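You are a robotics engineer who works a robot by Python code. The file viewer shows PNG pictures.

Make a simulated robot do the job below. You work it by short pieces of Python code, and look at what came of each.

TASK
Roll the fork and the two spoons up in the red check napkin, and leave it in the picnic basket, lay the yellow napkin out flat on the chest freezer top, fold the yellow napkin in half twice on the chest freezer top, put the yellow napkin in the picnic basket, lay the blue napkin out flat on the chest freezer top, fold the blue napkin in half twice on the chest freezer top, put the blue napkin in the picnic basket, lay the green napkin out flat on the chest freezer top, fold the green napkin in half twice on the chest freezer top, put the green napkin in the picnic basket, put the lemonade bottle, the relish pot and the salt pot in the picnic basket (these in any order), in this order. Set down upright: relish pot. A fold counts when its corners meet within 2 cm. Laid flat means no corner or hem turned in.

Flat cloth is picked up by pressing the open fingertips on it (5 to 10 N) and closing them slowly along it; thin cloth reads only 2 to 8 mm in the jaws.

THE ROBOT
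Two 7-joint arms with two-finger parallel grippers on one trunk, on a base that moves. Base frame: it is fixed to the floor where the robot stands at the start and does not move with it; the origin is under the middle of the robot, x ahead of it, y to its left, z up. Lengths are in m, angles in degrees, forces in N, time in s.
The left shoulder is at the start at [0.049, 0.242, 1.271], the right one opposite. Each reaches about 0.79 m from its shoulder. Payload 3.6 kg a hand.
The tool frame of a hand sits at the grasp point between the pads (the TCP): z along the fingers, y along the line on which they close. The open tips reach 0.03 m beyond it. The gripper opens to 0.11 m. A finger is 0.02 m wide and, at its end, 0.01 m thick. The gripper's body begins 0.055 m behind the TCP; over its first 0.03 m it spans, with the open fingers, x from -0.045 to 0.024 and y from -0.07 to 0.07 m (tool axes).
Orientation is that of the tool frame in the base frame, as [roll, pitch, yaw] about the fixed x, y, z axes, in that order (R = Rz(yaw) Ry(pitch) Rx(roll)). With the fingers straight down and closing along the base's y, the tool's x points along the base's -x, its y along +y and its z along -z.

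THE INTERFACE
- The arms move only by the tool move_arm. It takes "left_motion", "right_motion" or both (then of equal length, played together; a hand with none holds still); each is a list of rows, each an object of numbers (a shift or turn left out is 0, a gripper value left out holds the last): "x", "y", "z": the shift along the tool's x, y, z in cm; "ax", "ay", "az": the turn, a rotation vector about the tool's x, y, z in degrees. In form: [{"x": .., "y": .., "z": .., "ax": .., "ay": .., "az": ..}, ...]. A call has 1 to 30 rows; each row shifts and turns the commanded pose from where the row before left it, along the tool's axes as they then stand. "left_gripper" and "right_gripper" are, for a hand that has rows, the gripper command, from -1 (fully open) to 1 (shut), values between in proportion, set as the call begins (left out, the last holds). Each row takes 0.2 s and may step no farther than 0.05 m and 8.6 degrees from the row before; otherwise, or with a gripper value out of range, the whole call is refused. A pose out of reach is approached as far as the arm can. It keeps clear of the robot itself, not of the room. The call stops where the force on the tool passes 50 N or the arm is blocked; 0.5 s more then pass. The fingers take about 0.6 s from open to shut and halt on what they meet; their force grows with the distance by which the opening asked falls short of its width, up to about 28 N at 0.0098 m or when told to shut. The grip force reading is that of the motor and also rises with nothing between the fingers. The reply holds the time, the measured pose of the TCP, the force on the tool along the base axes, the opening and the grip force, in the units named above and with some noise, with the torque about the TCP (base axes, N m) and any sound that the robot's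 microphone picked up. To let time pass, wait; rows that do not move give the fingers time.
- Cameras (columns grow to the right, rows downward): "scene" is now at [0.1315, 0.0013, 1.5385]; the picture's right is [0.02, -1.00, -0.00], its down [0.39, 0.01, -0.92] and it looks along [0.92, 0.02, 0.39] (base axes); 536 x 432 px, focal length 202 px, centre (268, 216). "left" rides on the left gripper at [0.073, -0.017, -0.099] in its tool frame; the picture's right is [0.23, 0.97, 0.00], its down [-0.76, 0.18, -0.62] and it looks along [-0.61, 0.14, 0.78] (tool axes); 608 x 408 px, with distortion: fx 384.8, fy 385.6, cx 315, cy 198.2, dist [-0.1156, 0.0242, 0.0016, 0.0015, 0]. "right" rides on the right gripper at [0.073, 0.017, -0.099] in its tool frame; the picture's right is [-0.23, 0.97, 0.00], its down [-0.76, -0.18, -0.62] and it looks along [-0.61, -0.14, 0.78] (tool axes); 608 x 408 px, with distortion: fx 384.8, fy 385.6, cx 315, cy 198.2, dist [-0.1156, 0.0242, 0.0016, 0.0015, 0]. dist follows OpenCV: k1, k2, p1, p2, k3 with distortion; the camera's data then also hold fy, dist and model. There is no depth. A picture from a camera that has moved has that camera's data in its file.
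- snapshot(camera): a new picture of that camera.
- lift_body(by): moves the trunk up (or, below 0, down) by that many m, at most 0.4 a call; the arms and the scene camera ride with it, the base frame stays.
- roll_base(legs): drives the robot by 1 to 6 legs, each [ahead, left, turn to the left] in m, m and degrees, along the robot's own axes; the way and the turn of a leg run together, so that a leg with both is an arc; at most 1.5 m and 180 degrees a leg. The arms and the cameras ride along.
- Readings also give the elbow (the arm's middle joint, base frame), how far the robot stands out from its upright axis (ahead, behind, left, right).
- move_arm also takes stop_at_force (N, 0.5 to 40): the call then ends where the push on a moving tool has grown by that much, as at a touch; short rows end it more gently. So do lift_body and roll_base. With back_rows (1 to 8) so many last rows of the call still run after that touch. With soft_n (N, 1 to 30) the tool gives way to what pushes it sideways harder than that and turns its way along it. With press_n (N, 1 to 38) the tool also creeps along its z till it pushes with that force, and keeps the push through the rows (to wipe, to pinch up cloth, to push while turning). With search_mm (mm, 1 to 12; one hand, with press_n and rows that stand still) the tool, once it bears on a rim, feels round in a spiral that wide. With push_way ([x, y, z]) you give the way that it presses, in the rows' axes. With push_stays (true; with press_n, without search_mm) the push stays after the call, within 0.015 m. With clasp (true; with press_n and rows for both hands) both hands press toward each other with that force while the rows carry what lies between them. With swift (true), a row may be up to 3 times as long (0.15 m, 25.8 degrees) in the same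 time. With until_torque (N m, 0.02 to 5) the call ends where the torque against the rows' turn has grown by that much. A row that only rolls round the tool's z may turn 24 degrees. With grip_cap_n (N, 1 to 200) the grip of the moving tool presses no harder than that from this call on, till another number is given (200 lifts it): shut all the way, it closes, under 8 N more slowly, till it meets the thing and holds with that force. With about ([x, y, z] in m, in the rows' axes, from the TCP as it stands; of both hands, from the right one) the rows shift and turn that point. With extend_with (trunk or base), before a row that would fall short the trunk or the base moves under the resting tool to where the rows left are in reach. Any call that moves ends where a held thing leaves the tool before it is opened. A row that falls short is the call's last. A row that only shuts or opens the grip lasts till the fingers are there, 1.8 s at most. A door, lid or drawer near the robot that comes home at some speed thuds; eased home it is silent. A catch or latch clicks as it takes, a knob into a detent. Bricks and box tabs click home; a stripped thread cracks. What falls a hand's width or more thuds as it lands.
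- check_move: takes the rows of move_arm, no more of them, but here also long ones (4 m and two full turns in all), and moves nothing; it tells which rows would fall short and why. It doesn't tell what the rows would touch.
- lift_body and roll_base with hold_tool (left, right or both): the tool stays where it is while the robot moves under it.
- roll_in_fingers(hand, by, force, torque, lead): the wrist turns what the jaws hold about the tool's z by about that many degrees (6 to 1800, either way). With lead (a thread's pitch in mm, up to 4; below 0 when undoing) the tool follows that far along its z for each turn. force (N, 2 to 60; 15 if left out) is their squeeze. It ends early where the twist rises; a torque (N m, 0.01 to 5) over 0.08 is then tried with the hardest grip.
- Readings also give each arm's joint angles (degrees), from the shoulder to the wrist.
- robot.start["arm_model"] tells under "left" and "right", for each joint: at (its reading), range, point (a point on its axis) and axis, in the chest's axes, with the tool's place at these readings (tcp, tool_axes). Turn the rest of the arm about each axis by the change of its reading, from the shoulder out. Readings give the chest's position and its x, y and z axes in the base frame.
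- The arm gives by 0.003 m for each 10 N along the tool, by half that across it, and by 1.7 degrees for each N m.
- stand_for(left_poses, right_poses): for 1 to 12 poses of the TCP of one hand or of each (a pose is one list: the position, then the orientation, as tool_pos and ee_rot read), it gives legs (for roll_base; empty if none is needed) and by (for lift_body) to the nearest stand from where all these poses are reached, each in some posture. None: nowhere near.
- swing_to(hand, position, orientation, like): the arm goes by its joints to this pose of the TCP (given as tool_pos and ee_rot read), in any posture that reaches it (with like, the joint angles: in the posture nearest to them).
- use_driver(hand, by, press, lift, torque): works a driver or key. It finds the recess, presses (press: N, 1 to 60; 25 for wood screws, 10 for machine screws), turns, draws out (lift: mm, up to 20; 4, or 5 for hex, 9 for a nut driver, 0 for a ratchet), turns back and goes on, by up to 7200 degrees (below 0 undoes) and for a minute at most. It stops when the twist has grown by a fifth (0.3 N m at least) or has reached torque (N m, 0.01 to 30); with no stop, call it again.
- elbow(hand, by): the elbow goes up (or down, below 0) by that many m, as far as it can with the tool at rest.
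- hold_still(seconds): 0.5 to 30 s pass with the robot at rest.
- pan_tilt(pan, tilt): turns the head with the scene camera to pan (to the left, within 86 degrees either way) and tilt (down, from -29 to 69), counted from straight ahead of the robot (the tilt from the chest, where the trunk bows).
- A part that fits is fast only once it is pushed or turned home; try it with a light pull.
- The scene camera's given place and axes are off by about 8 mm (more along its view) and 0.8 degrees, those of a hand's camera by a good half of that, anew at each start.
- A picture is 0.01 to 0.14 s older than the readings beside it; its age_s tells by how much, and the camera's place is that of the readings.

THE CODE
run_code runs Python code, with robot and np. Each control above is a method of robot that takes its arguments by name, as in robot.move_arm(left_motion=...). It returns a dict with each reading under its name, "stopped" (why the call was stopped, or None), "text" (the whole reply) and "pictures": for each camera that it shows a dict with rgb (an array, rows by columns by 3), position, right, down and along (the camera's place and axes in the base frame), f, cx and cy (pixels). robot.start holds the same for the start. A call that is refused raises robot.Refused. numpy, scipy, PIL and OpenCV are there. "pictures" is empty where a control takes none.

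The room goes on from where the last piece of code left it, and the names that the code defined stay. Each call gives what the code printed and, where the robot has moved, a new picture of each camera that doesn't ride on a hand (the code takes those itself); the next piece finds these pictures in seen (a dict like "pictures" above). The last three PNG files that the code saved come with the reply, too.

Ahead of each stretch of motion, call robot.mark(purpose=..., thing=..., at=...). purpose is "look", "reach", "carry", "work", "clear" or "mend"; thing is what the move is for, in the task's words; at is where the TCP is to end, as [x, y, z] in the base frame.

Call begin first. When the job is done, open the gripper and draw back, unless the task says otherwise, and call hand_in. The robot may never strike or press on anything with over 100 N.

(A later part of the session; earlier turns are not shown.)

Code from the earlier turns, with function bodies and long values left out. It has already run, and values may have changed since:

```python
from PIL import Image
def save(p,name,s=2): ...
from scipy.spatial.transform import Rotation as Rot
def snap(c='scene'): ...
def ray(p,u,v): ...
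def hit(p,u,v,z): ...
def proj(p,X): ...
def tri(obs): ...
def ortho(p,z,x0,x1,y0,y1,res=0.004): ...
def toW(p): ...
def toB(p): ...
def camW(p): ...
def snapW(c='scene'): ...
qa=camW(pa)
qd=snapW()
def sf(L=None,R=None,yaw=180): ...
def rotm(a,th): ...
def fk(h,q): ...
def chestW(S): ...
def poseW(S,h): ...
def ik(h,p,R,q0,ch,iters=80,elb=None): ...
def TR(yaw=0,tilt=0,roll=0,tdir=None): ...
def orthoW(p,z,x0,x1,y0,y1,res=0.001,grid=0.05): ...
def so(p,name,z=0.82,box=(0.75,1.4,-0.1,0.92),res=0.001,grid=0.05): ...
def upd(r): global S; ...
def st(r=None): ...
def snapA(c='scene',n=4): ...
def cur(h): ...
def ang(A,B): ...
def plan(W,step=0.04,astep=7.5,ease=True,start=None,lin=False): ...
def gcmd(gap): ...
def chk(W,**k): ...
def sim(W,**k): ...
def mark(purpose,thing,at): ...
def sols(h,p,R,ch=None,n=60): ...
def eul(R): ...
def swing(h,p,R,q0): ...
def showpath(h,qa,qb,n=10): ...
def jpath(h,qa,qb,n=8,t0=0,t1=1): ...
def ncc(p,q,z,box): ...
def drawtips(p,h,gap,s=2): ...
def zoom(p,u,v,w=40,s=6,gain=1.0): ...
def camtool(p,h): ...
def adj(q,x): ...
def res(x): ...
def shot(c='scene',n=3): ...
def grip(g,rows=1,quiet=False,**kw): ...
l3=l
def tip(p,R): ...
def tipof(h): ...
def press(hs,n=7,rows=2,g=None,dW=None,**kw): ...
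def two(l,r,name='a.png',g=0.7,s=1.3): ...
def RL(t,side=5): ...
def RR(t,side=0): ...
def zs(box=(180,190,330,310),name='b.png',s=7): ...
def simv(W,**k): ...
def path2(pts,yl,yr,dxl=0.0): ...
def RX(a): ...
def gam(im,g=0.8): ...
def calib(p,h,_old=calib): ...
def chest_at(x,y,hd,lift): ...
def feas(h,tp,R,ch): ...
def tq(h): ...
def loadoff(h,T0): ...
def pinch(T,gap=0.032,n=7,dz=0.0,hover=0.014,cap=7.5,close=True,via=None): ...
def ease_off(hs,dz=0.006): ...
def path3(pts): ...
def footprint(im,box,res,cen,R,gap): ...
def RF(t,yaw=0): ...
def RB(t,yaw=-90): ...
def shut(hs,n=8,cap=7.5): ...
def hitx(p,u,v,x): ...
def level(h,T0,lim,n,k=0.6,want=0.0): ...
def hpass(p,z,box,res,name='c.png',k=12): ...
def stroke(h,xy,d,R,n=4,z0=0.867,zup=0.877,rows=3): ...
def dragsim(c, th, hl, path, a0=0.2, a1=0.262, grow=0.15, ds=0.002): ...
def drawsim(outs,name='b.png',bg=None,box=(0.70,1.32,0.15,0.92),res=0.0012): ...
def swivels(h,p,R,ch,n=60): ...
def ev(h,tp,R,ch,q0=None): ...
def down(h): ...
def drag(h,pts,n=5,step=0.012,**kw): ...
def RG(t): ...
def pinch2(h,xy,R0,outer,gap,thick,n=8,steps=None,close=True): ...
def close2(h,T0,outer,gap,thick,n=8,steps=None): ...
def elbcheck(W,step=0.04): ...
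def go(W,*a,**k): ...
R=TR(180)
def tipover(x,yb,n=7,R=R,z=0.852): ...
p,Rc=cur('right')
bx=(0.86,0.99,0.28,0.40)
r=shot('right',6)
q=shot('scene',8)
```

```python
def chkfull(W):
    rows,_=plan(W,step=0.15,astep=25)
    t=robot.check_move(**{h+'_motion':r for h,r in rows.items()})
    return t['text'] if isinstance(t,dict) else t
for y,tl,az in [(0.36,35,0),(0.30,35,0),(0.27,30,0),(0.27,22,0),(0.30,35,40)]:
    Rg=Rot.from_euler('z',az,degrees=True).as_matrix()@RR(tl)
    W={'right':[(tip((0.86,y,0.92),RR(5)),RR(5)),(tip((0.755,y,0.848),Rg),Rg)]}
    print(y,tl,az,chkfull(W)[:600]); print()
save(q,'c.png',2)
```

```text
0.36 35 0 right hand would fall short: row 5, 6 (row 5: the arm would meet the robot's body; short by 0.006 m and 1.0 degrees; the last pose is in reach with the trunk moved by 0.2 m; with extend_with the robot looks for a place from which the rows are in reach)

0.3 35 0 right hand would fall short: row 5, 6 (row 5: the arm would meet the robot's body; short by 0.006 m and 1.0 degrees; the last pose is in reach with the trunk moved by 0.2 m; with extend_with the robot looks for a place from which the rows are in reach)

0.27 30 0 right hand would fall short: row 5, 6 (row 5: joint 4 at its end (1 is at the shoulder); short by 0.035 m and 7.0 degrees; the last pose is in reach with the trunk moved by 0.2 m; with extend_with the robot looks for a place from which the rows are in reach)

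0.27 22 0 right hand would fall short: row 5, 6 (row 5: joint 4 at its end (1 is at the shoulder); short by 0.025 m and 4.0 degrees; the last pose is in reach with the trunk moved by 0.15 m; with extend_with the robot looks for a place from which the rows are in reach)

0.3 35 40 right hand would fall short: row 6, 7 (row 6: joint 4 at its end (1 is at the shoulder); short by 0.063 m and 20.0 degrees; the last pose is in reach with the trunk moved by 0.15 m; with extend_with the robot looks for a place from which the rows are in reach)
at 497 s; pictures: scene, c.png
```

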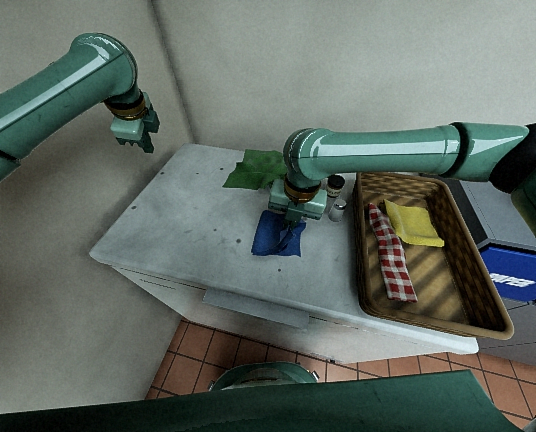

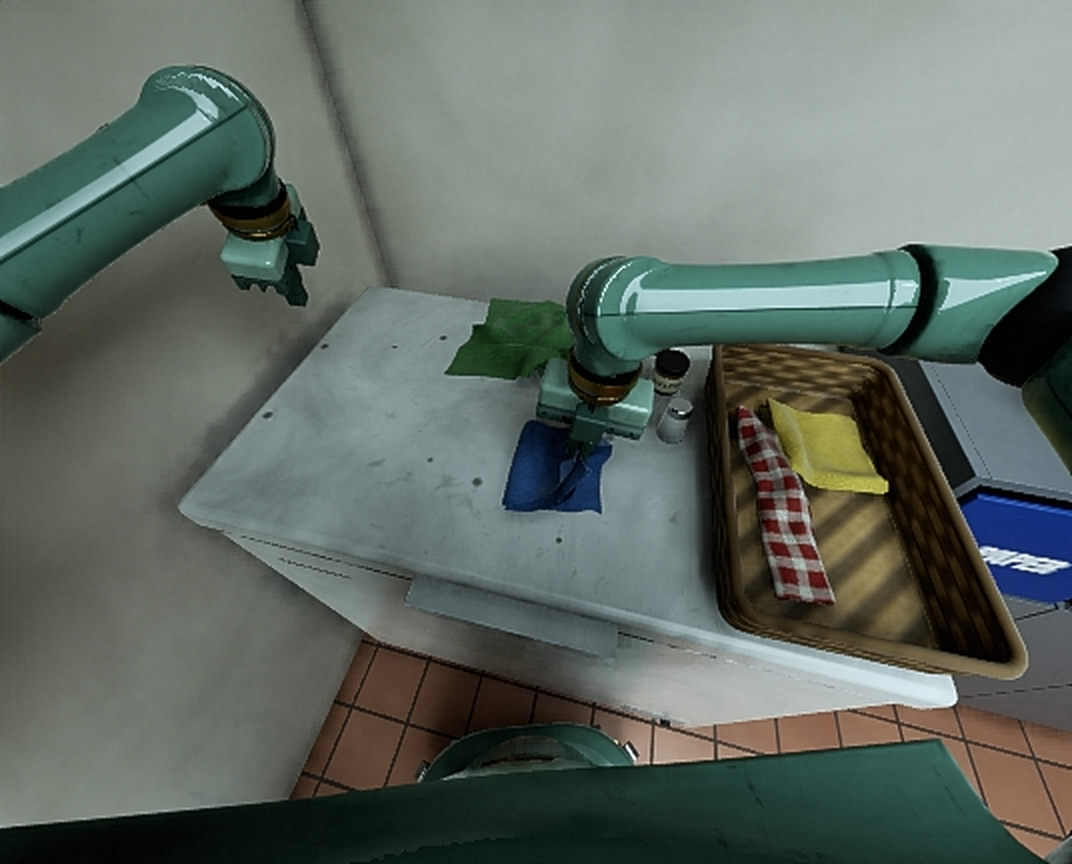

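```python
mark('mend','blue napkin',tip((0.935,0.358,0.869),RG(38)))
W={'right':[(tip((0.935,0.362,0.885),RG(22)),RG(22)),(tip((0.935,0.360,0.869),RG(38)),RG(38))]}
simv(W)
go(W,step=0.012,hold=2,quiet=True)
r=shot('right',6); Image.fromarray(gam(r['rgb'],0.6)).resize((1216,816),Image.LANCZOS).save('a.png')
q=shot('scene',8); Image.fromarray(gam(orthoW(q,0.858,0.80,1.06,0.26,0.54,0.0004,0.02),0.55)).save('b.png')
```

```text
right err 0.0 q [ 72.  50. -83. 118.  87. -57. -81.] elb [ 0.89 -0.06  1.07] maxY 0.032 minZ 1.071 margin j4 26
at 498 s; pictures: scene, a.png, b.png
```

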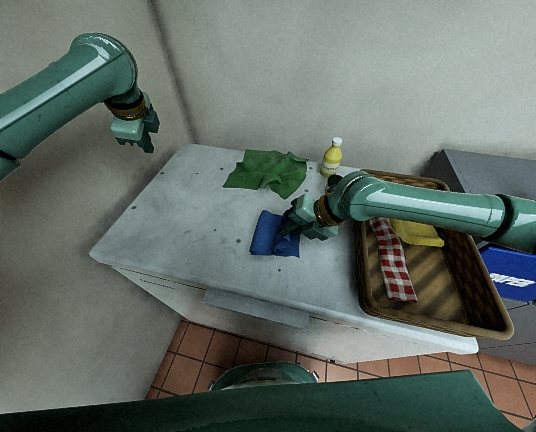

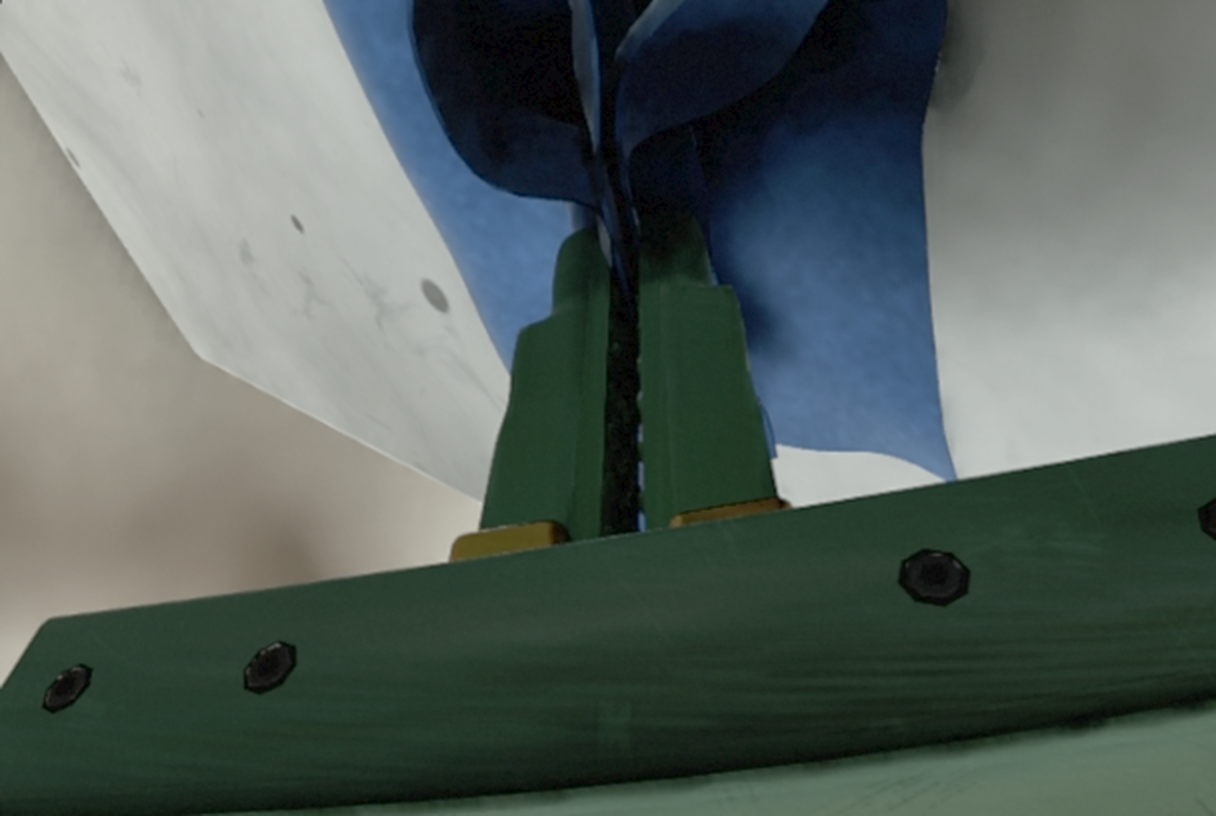

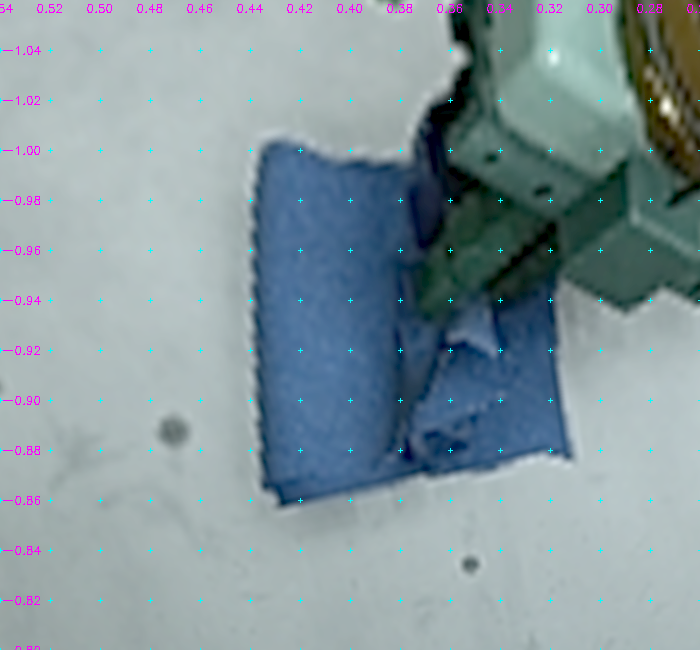

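```python
st()
print(tipof('right'))
q=shot('scene',5); so(q,'a.png',z=0.853,box=(0.7,1.35,-0.1,0.75),res=0.0008)
r=shot('right',3); l=shot('left',3); two(l,r,'b.png')
Image.fromarray(q['rgb']).resize((1072,864),Image.LANCZOS).save('c.png')
```

```text
t 498.3 stopped None | base [0.4864 0.2987] 17.6 chest [0.5377 0.3145 1.1715] pitch 9.3 out [0.68, 0.32, 0.46, 0.53]
  left [1.0128 0.7363 1.0279] z [ 0.24  0.29 -0.93] y [0.93 0.21 0.31] F [ 0.2  0.  -0.4] gap 0.0 g 21.6 elb [0.7  0.77 1.14] q [  92   33  -71   78  100 -120  -12]
  right [0.9349 0.3414 0.8928] z [ 0.    0.62 -0.79] y [-0.   -0.79 -0.62] F [-0.4 -0.2 -0.1] gap 0.0032 g 27.8 elb [ 0.89 -0.06  1.07] q [ 72  50 -82 119  87 -57 -80]
[0.935  0.3599 0.8692]
at 498 s; pictures: a.png, b.png, c.png
```

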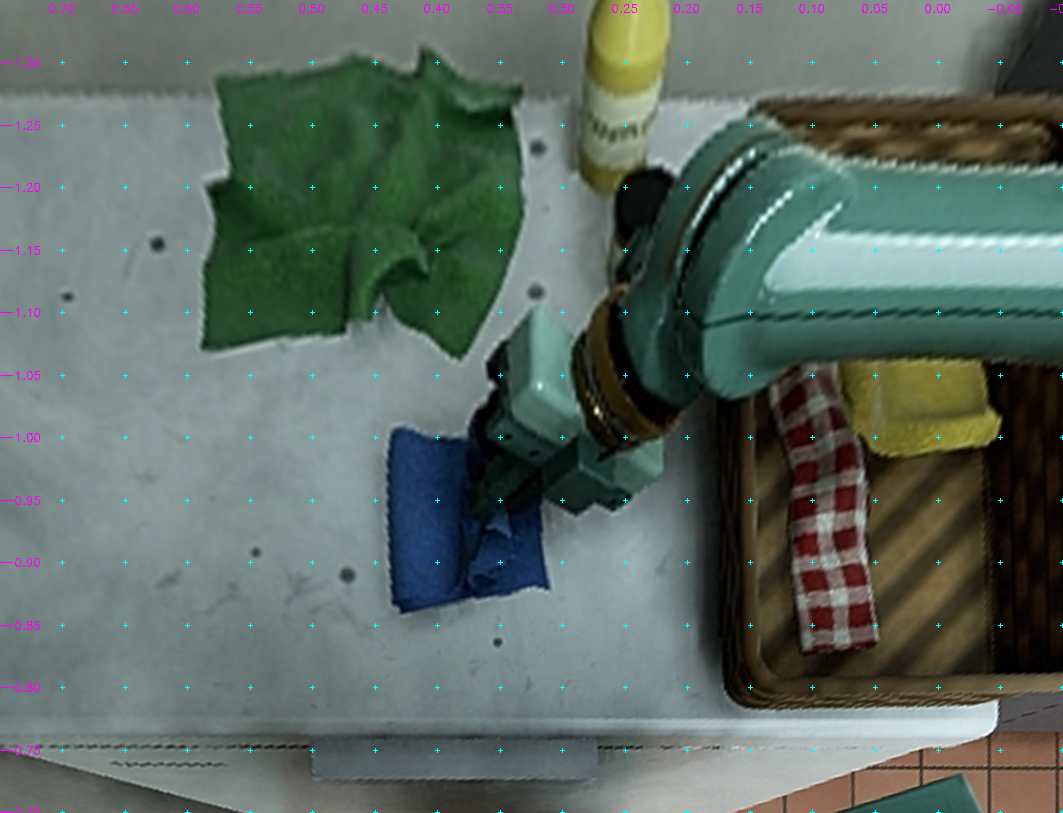

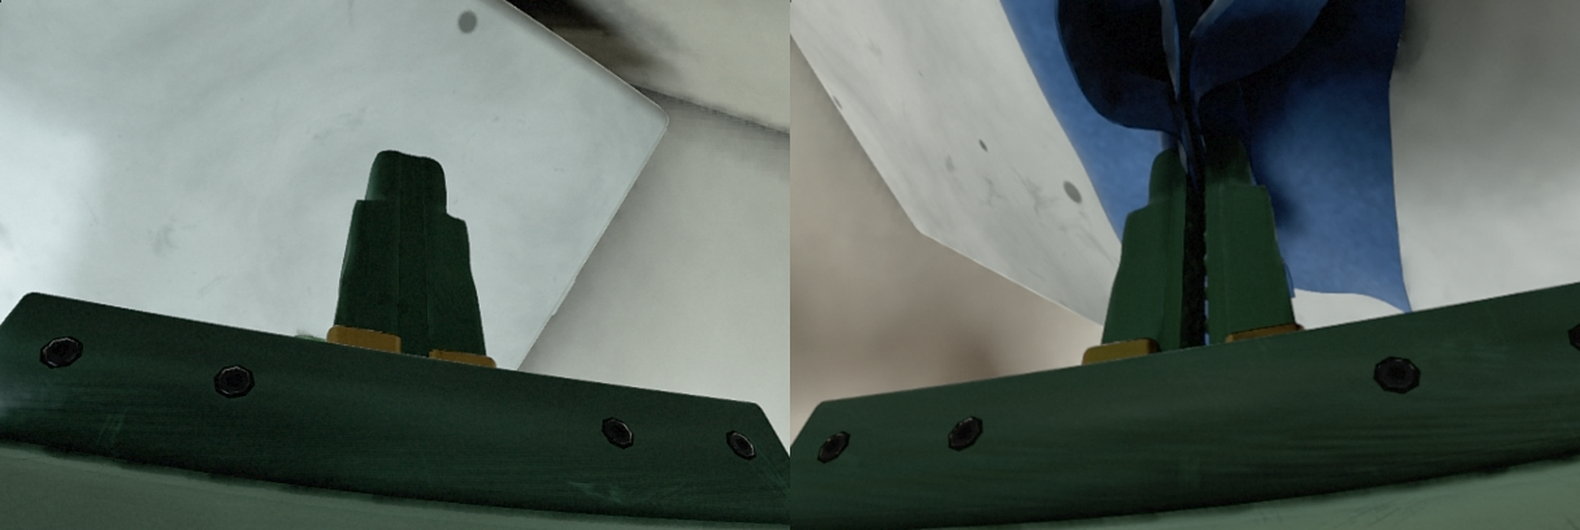

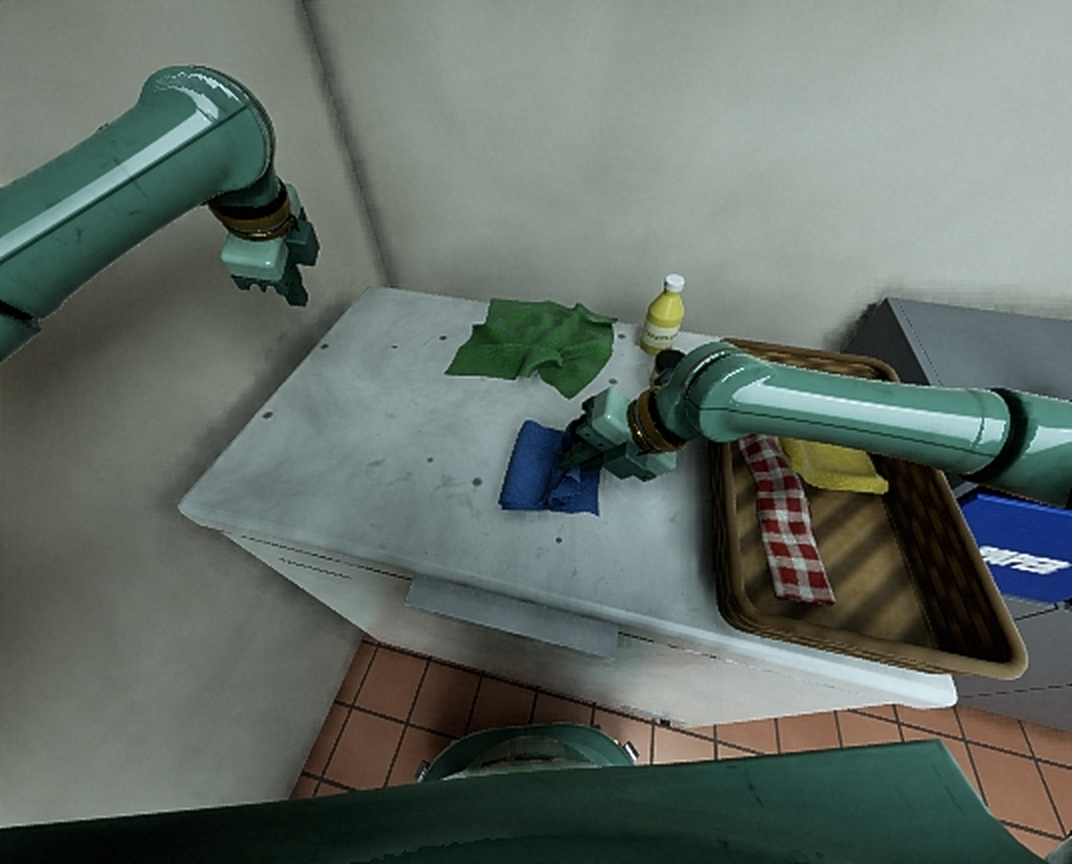

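```python
mark('clear','blue napkin',(0.935,0.29,0.95))
grip({'right':0.02},rows=2,quiet=True)
p,R=cur('right')
R2=RG(20)
go({'right':[(p-0.025*R[:,2]+[0,-0.006,-0.004],R),(p-0.05*R[:,2]+[0,-0.014,-0.004],R),(tip((0.935,0.29,0.935),R2),R2)]},step=0.015,quiet=True,hold=3)
st()
q=zs((230,190,320,270),'a.png',10); r=shot('right',3); Image.fromarray(gam(r['rgb'],0.7) if False else (255*(r['rgb']/255.)**0.65).astype(np.uint8)).resize((1216,816),Image.LANCZOS).save('b.png')
so(q,'c.png',z=0.855,box=(0.72,1.06,0.22,0.52),res=0.0004,grid=0.02)
```

```text
t 502.5 stopped None | base [0.4864 0.2987] 17.6 chest [0.5378 0.3145 1.1715] pitch 9.3 out [0.68, 0.32, 0.46, 0.54]
  left [1.0129 0.7363 1.0278] z [ 0.24  0.29 -0.93] y [0.93 0.21 0.31] F [ 0.1  0.2 -0.6] gap 0.0 g 22.4 elb [0.7  0.77 1.14] q [  92   33  -71   78  100 -120  -12]
  right [0.935  0.28   0.9625] z [ 0.    0.35 -0.94] y [ 0.   -0.94 -0.35] F [-0.4 -0.  -0.3] gap 0.0202 g 0.1 elb [ 0.89 -0.07  1.14] q [ 90  54 -85 125 109 -84 -68]
at 502 s; pictures: scene, a.png, b.png, c.png
```

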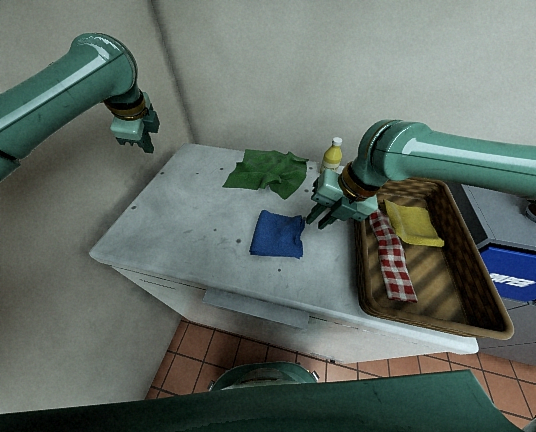

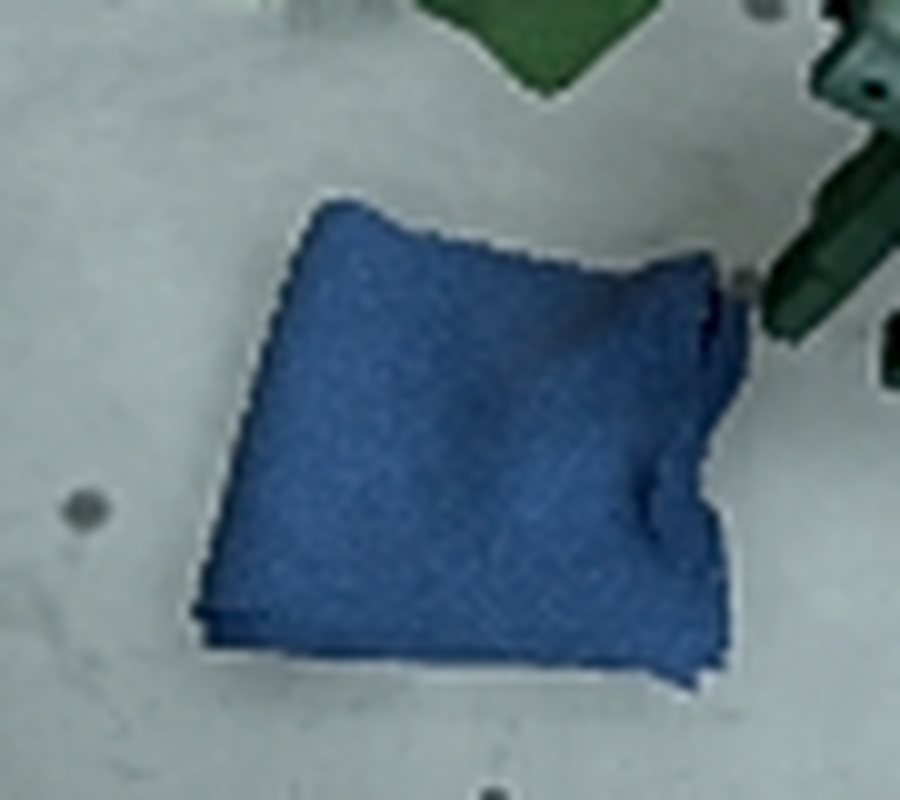

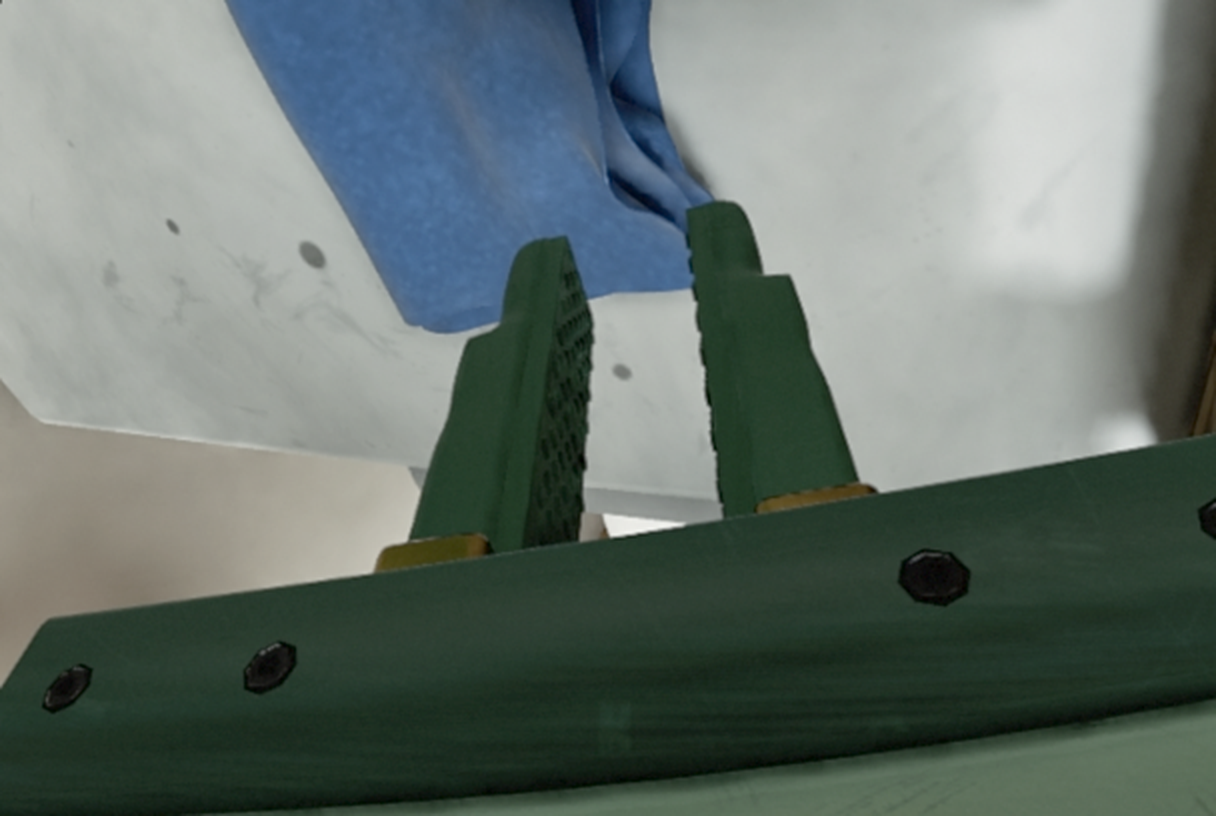

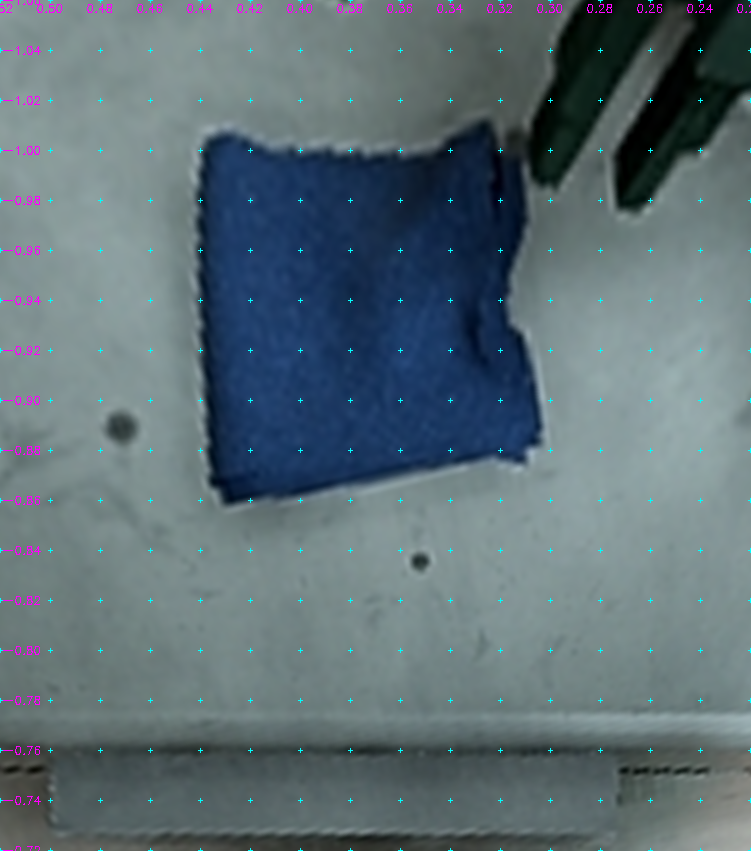

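```python
mark('mend','blue napkin',(0.945,0.324,0.885))
tipover(0.945,0.327,n=6,R=TR(180),z=0.854)
R=TR(165)
go({'right':[(cur('right')[0]+[0,0,0.02],None),(tip((0.915,0.345,0.905),R),R)]},step=0.02,quiet=True,hold=2)
q=zs((230,190,320,270),'a.png',10); r=shot('right',3); Image.fromarray((255*(r['rgb']/255.)**0.65).astype(np.uint8)).resize((1216,816),Image.LANCZOS).save('b.png')
st()
```

```text
press [('right', array([0.9443, 0.3228, 0.8542]), array([ 0.6, -0.7,  6.3]), 0.0, 21.9)] None 506.6
t 508.1 stopped None | base [0.4864 0.2987] 17.6 chest [0.5378 0.3144 1.1715] pitch 9.3 out [0.68, 0.32, 0.46, 0.42]
  left [1.0128 0.7361 1.0279] z [ 0.24  0.29 -0.93] y [0.93 0.21 0.31] F [ 0.6  0.3 -0.7] gap 0.0 g 22.1 elb [0.7  0.77 1.14] q [  92   33  -71   78  100 -120  -12]
  right [0.9149 0.3452 0.9321] z [-0.  0. -1.] y [-0.26 -0.97 -0.  ] F [-0.2  0.2 -0.1] gap 0.0 g 22.0 elb [0.94 0.06 1.17] q [100  28 -99 112 117 -98 -34]
at 508 s; pictures: scene, a.png, b.png
```

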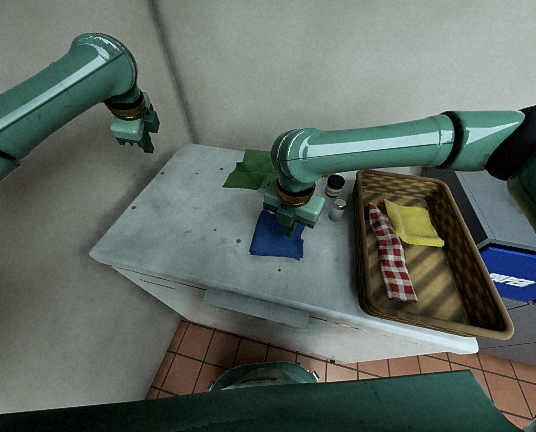

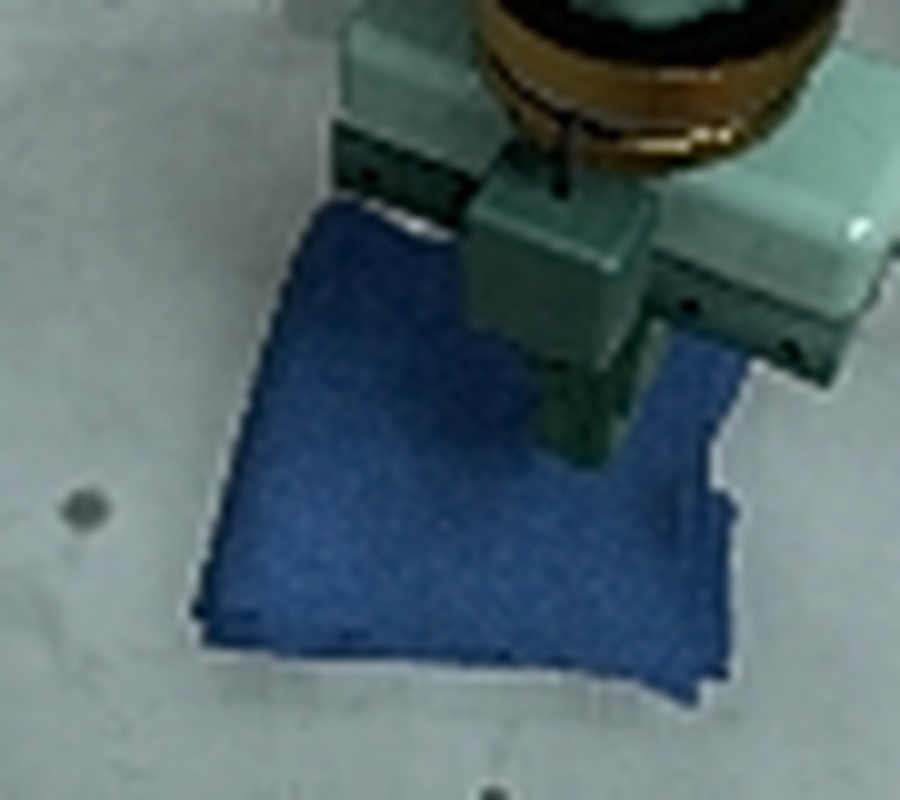

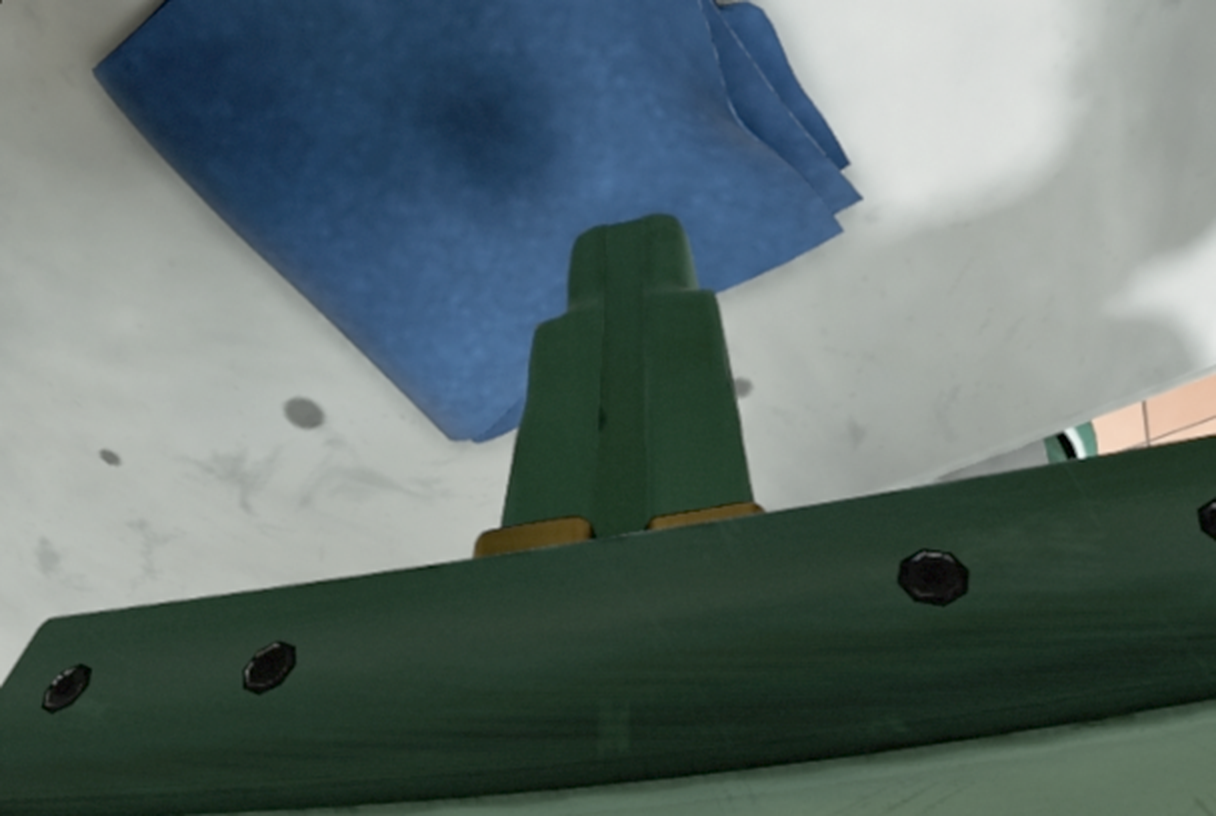

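```python
for uv in [(843,231),(861,198),(849,166),(475,441),(450,438),(94,70)]:
    print(uv,hit(r,uv[0]/2,uv[1]/2,0.854))
so(r,'a.png',z=0.854,box=(0.76,1.02,0.24,0.48),res=0.0003,grid=0.02)
im=Image.fromarray((255*(q['rgb']/255.)**0.8).astype(np.uint8)).crop((190,270,340,350)); im.resize((im.width*8,im.height*8),Image.LANCZOS).save('b.png')
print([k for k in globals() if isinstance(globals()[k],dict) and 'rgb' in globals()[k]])
print(q['position'] if 'position' in q else q.keys())
```

```text
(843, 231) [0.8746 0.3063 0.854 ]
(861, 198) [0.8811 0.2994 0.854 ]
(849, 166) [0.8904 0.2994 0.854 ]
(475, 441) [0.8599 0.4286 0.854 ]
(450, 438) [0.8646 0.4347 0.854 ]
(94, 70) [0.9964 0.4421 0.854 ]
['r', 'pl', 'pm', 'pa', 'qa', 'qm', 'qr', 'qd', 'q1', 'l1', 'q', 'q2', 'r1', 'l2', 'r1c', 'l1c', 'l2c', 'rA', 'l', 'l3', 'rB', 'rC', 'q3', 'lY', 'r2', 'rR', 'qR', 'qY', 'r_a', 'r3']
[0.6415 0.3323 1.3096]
at 508 s; pictures: a.png, b.png
```

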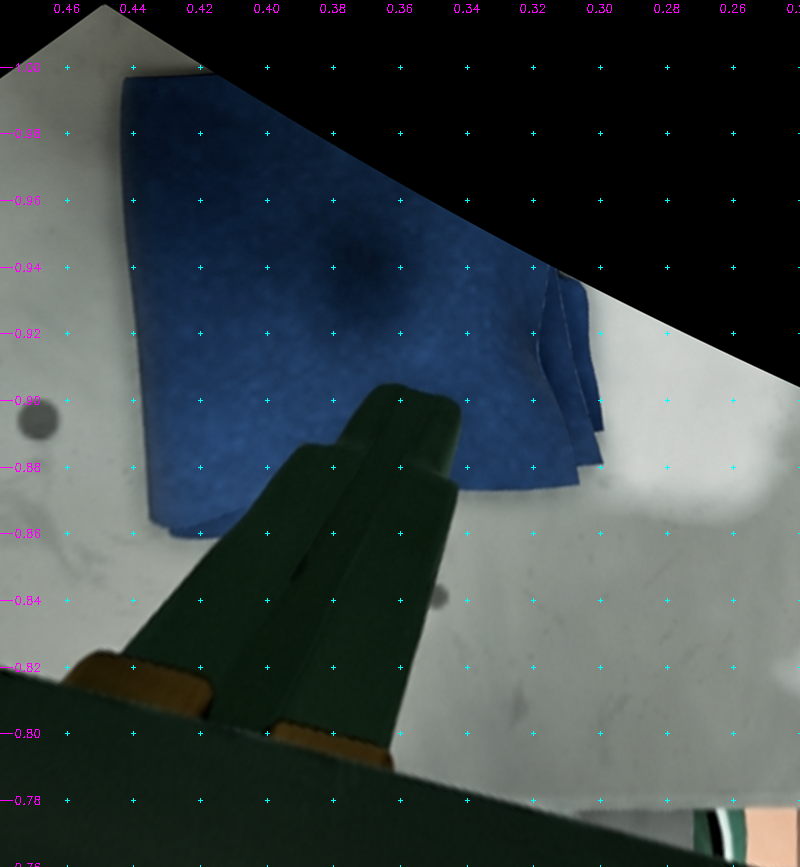

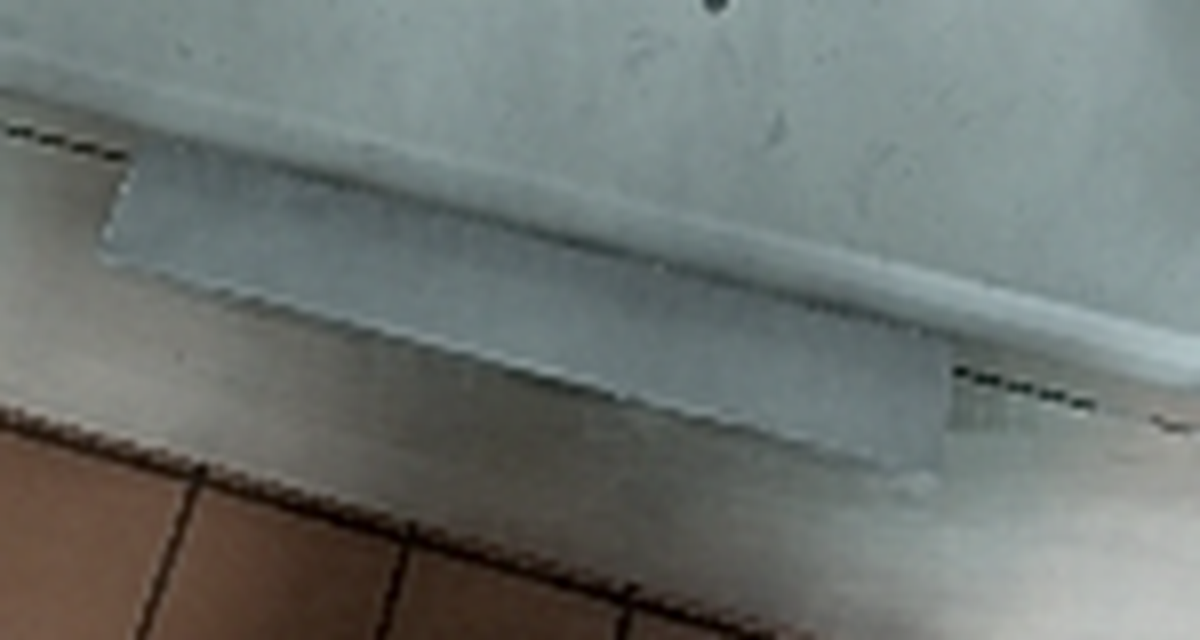

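```python
names=[k for k in globals() if isinstance(globals()[k],dict) and 'rgb' in globals()[k]]
for k in names:
    p=globals()[k]
    try:
        uv=proj(p,np.array([0.74,0.275,0.83])); uv2=proj(p,np.array([0.74,0.50,0.83]))
    except Exception as e:
        uv=uv2=None
    print(k,p['rgb'].shape,np.round(p['position'],3),np.round(uv) if uv is not None else None,np.round(uv2) if uv2 is not None else None,'raw' in p)
```

```text
r (408, 608, 3) [0.977 0.313 1.028] [[512. 232.]] [[255. 318.]] True
pl (432, 536, 3) [0.064 0.087 1.423] [[470. 281.]] [[420. 228.]] False
pm (432, 536, 3) [ 0.113 -0.065  1.428] [[ 17. 329.]] [[-125.  409.]] False
pa (432, 536, 3) [ 0.045 -0.332  1.431] [[-10000. -10000.]] [[-10000. -10000.]] False
qa (432, 536, 3) [0.326 0.082 1.431] [[213. 271.]] [[149. 271.]] False
qm (432, 536, 3) [0.052 0.12  1.428] [[378. 234.]] [[332. 207.]] False
qr (432, 536, 3) [0.081 0.082 1.431] [[281. 220.]] [[237. 209.]] False
qd (432, 536, 3) [0.289 0.102 1.393] [[266. 148.]] [[208. 131.]] False
q1 (432, 536, 3) [0.608 0.319 1.413] [[298. 318.]] [[219. 294.]] False
l1 (408, 608, 3) [0.842 0.402 1.101] [[-10000. -10000.]] [[-10000. -10000.]] False
q (432, 536, 3) [0.642 0.332 1.31 ] [[305. 324.]] [[207. 299.]] True
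q2 (432, 536, 3) [0.609 0.32  1.413] [[298. 318.]] [[219. 294.]] False
r1 (408, 608, 3) [0.797 0.322 1.078] [[ 187. -176.]] [[-10000. -10000.]] False
l2 (408, 608, 3) [0.903 0.651 1.12 ] [[105. 265.]] [[78. 83.]] False
r1c (408, 608, 3) [0.802 0.319 1.076] [[ 185. -191.]] [[-10000. -10000.]] False
l1c (408, 608, 3) [0.84  0.404 1.102] [[-10000. -10000.]] [[-10000. -10000.]] False
l2c (408, 608, 3) [0.905 0.653 1.121] [[104. 266.]] [[76. 85.]] False
rA (408, 608, 3) [0.826 0.327 0.979] [[-10000. -10000.]] [[-10000. -10000.]] True
l (408, 608, 3) [0.953 0.773 1.133] [[-10000. -10000.]] [[-10000. -10000.]] True
l3 (408, 608, 3) [0.905 0.653 1.121] [[104. 266.]] [[76. 85.]] True
rB (408, 608, 3) [0.825 0.268 1.007] [[-10000. -10000.]] [[-10000. -10000.]] True
rC (408, 608, 3) [0.818 0.243 1.036] [[-10000. -10000.]] [[-10000. -10000.]] True
q3 (432, 536, 3) [0.608 0.319 1.413] [[298. 318.]] [[219. 294.]] False
lY (408, 608, 3) [0.915 0.693 1.156] [[ 11. 575.]] [[ 29. 355.]] True
r2 (408, 608, 3) [ 0.999 -0.016  0.99 ] [[-10000. -10000.]] [[-10000. -10000.]] True
rR (408, 608, 3) [0.852 0.113 1.109] [[-10000. -10000.]] [[-10000. -10000.]] True
qR (432, 536, 3) [0.645 0.319 1.311] [[300. 326.]] [[204. 296.]] True
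qY (432, 536, 3) [0.645 0.319 1.311] [[300. 326.]] [[204. 296.]] True
r_a (408, 608, 3) [0.794 0.363 1.022] [[  62. -175.]] [[-10000. -10000.]] True
r3 (408, 608, 3) [1.067 0.018 1.026] [[-10000. -10000.]] [[-10000. -10000.]] True
at 508 s; pictures: none, as the robot has not moved
```

```python
def crop(p,box,s,g=0.8):
    im=Image.fromarray((255*(p['rgb']/255.)**g).astype(np.uint8)).crop(box); return im.resize((im.width*s,im.height*s),Image.LANCZOS)
crop(qa,(130,250,240,300),10).save('a.png'); crop(qd,(190,110,290,170),10).save('b.png'); crop(l3,(0,40,200,340),3).save('c.png')
```

```text
at 508 s; pictures: a.png, b.png, c.png
```

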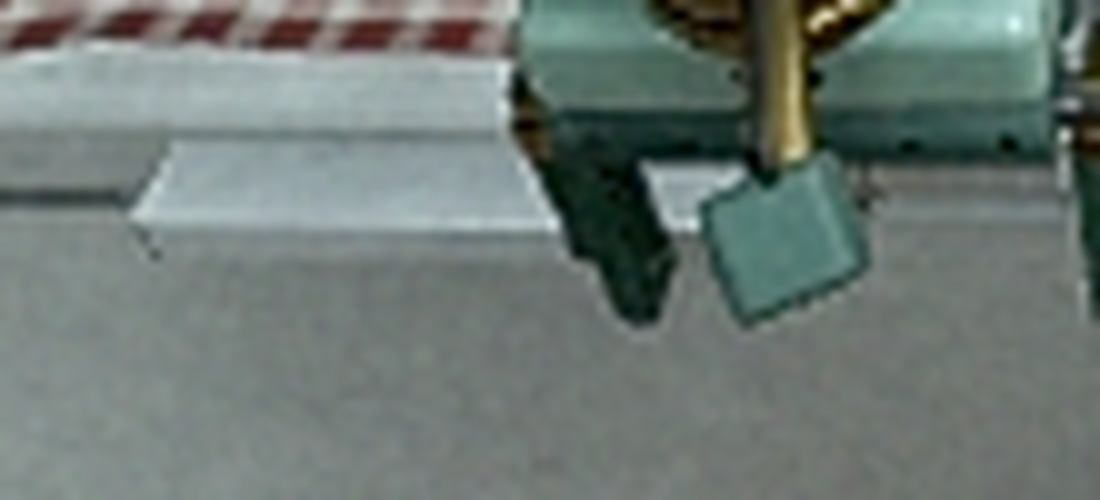

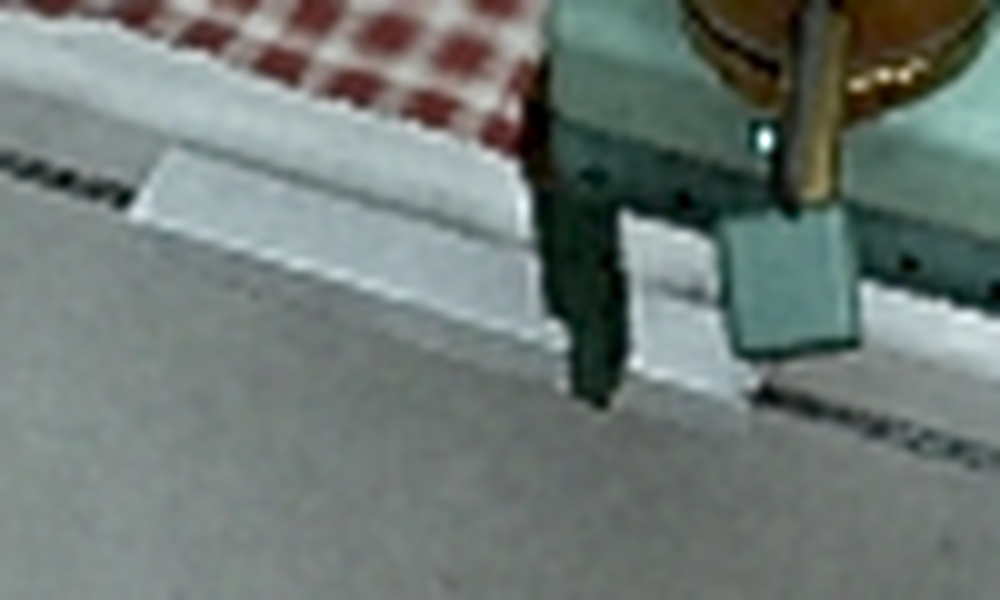

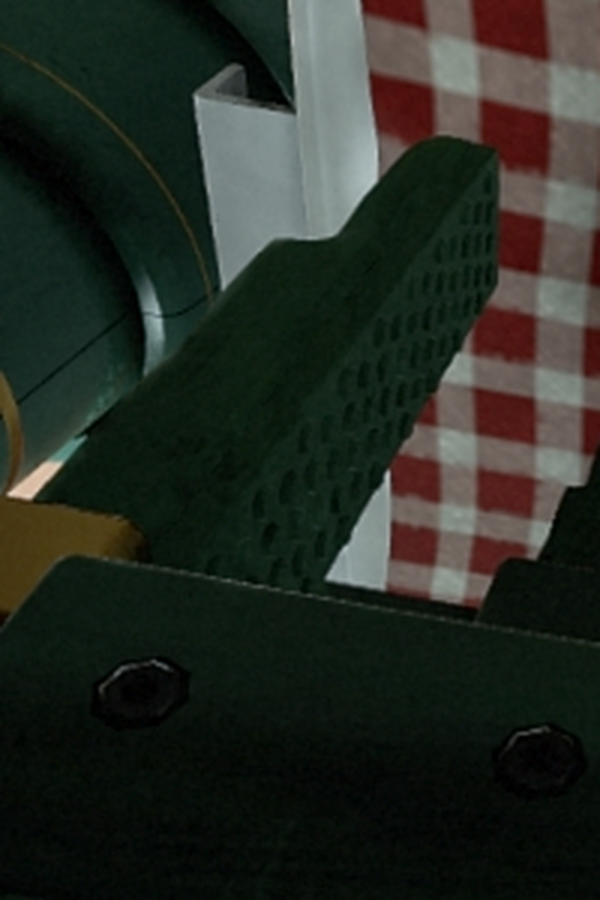

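```python
o_q=(q,190+101/8-0.5,270+258/8-0.5); o_qa=(qa,130+131/10-.5,250+218/10-.5); o_qd=(qd,190+128/10-.5,110+218/10-.5); o_l=(l3,194/3-.5,40+94/3-.5)
print('front-left',tri([o_q,o_l]),tri([o_qa,o_l]),tri([o_qd,o_l]),tri([o_q,o_qa,o_qd,o_l]))
print('back-left',tri([(q,190+150/8-.5,270+135/8-.5),(qa,130+175/10-.5,250+142/10-.5),(qd,190+172/10-.5,110+148/10-.5)]))
for z in (0.851,0.84,0.83,0.82): print(z,hit(l3,297/3,40+112/3,z),hit(l3,194/3,40+94/3,z),hit(l3,365/3,40+112/3,z), hit(q,190+945/8,270+345/8,z),hit(q,190+938/8,270+480/8,z))
```

```text
front-left (array([0.7307, 0.5088, 0.8272]), [0.0013, 0.0013]) (array([0.7346, 0.5157, 0.8373]), [0.0017, 0.0017]) (array([0.7301, 0.5144, 0.8318]), [0.0035, 0.0035]) (array([0.731 , 0.5128, 0.8338]), [0.0069, 0.0059, 0.0053, 0.0024])
back-left (array([0.7608, 0.5095, 0.8405]), [0.0064, 0.0039, 0.0046])
0.851 [0.7708 0.5211 0.851 ] [0.7443 0.5209 0.851 ] [0.7883 0.5244 0.851 ] [0.7578 0.2737 0.851 ] [0.7262 0.2718 0.851 ]
0.84 [0.7653 0.5157 0.84  ] [0.7377 0.5155 0.84  ] [0.7836 0.5191 0.84  ] [0.7606 0.2723 0.84  ] [0.7283 0.2704 0.84  ]
0.83 [0.7604 0.5108 0.83  ] [0.7318 0.5106 0.83  ] [0.7792 0.5144 0.83  ] [0.7631 0.271  0.83  ] [0.7301 0.2691 0.83  ]
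0.82 [0.7554 0.5059 0.82  ] [0.7258 0.5057 0.82  ] [0.7749 0.5096 0.82  ] [0.7656 0.2697 0.82  ] [0.732  0.2678 0.82  ]
at 508 s; pictures: none, as the robot has not moved
```

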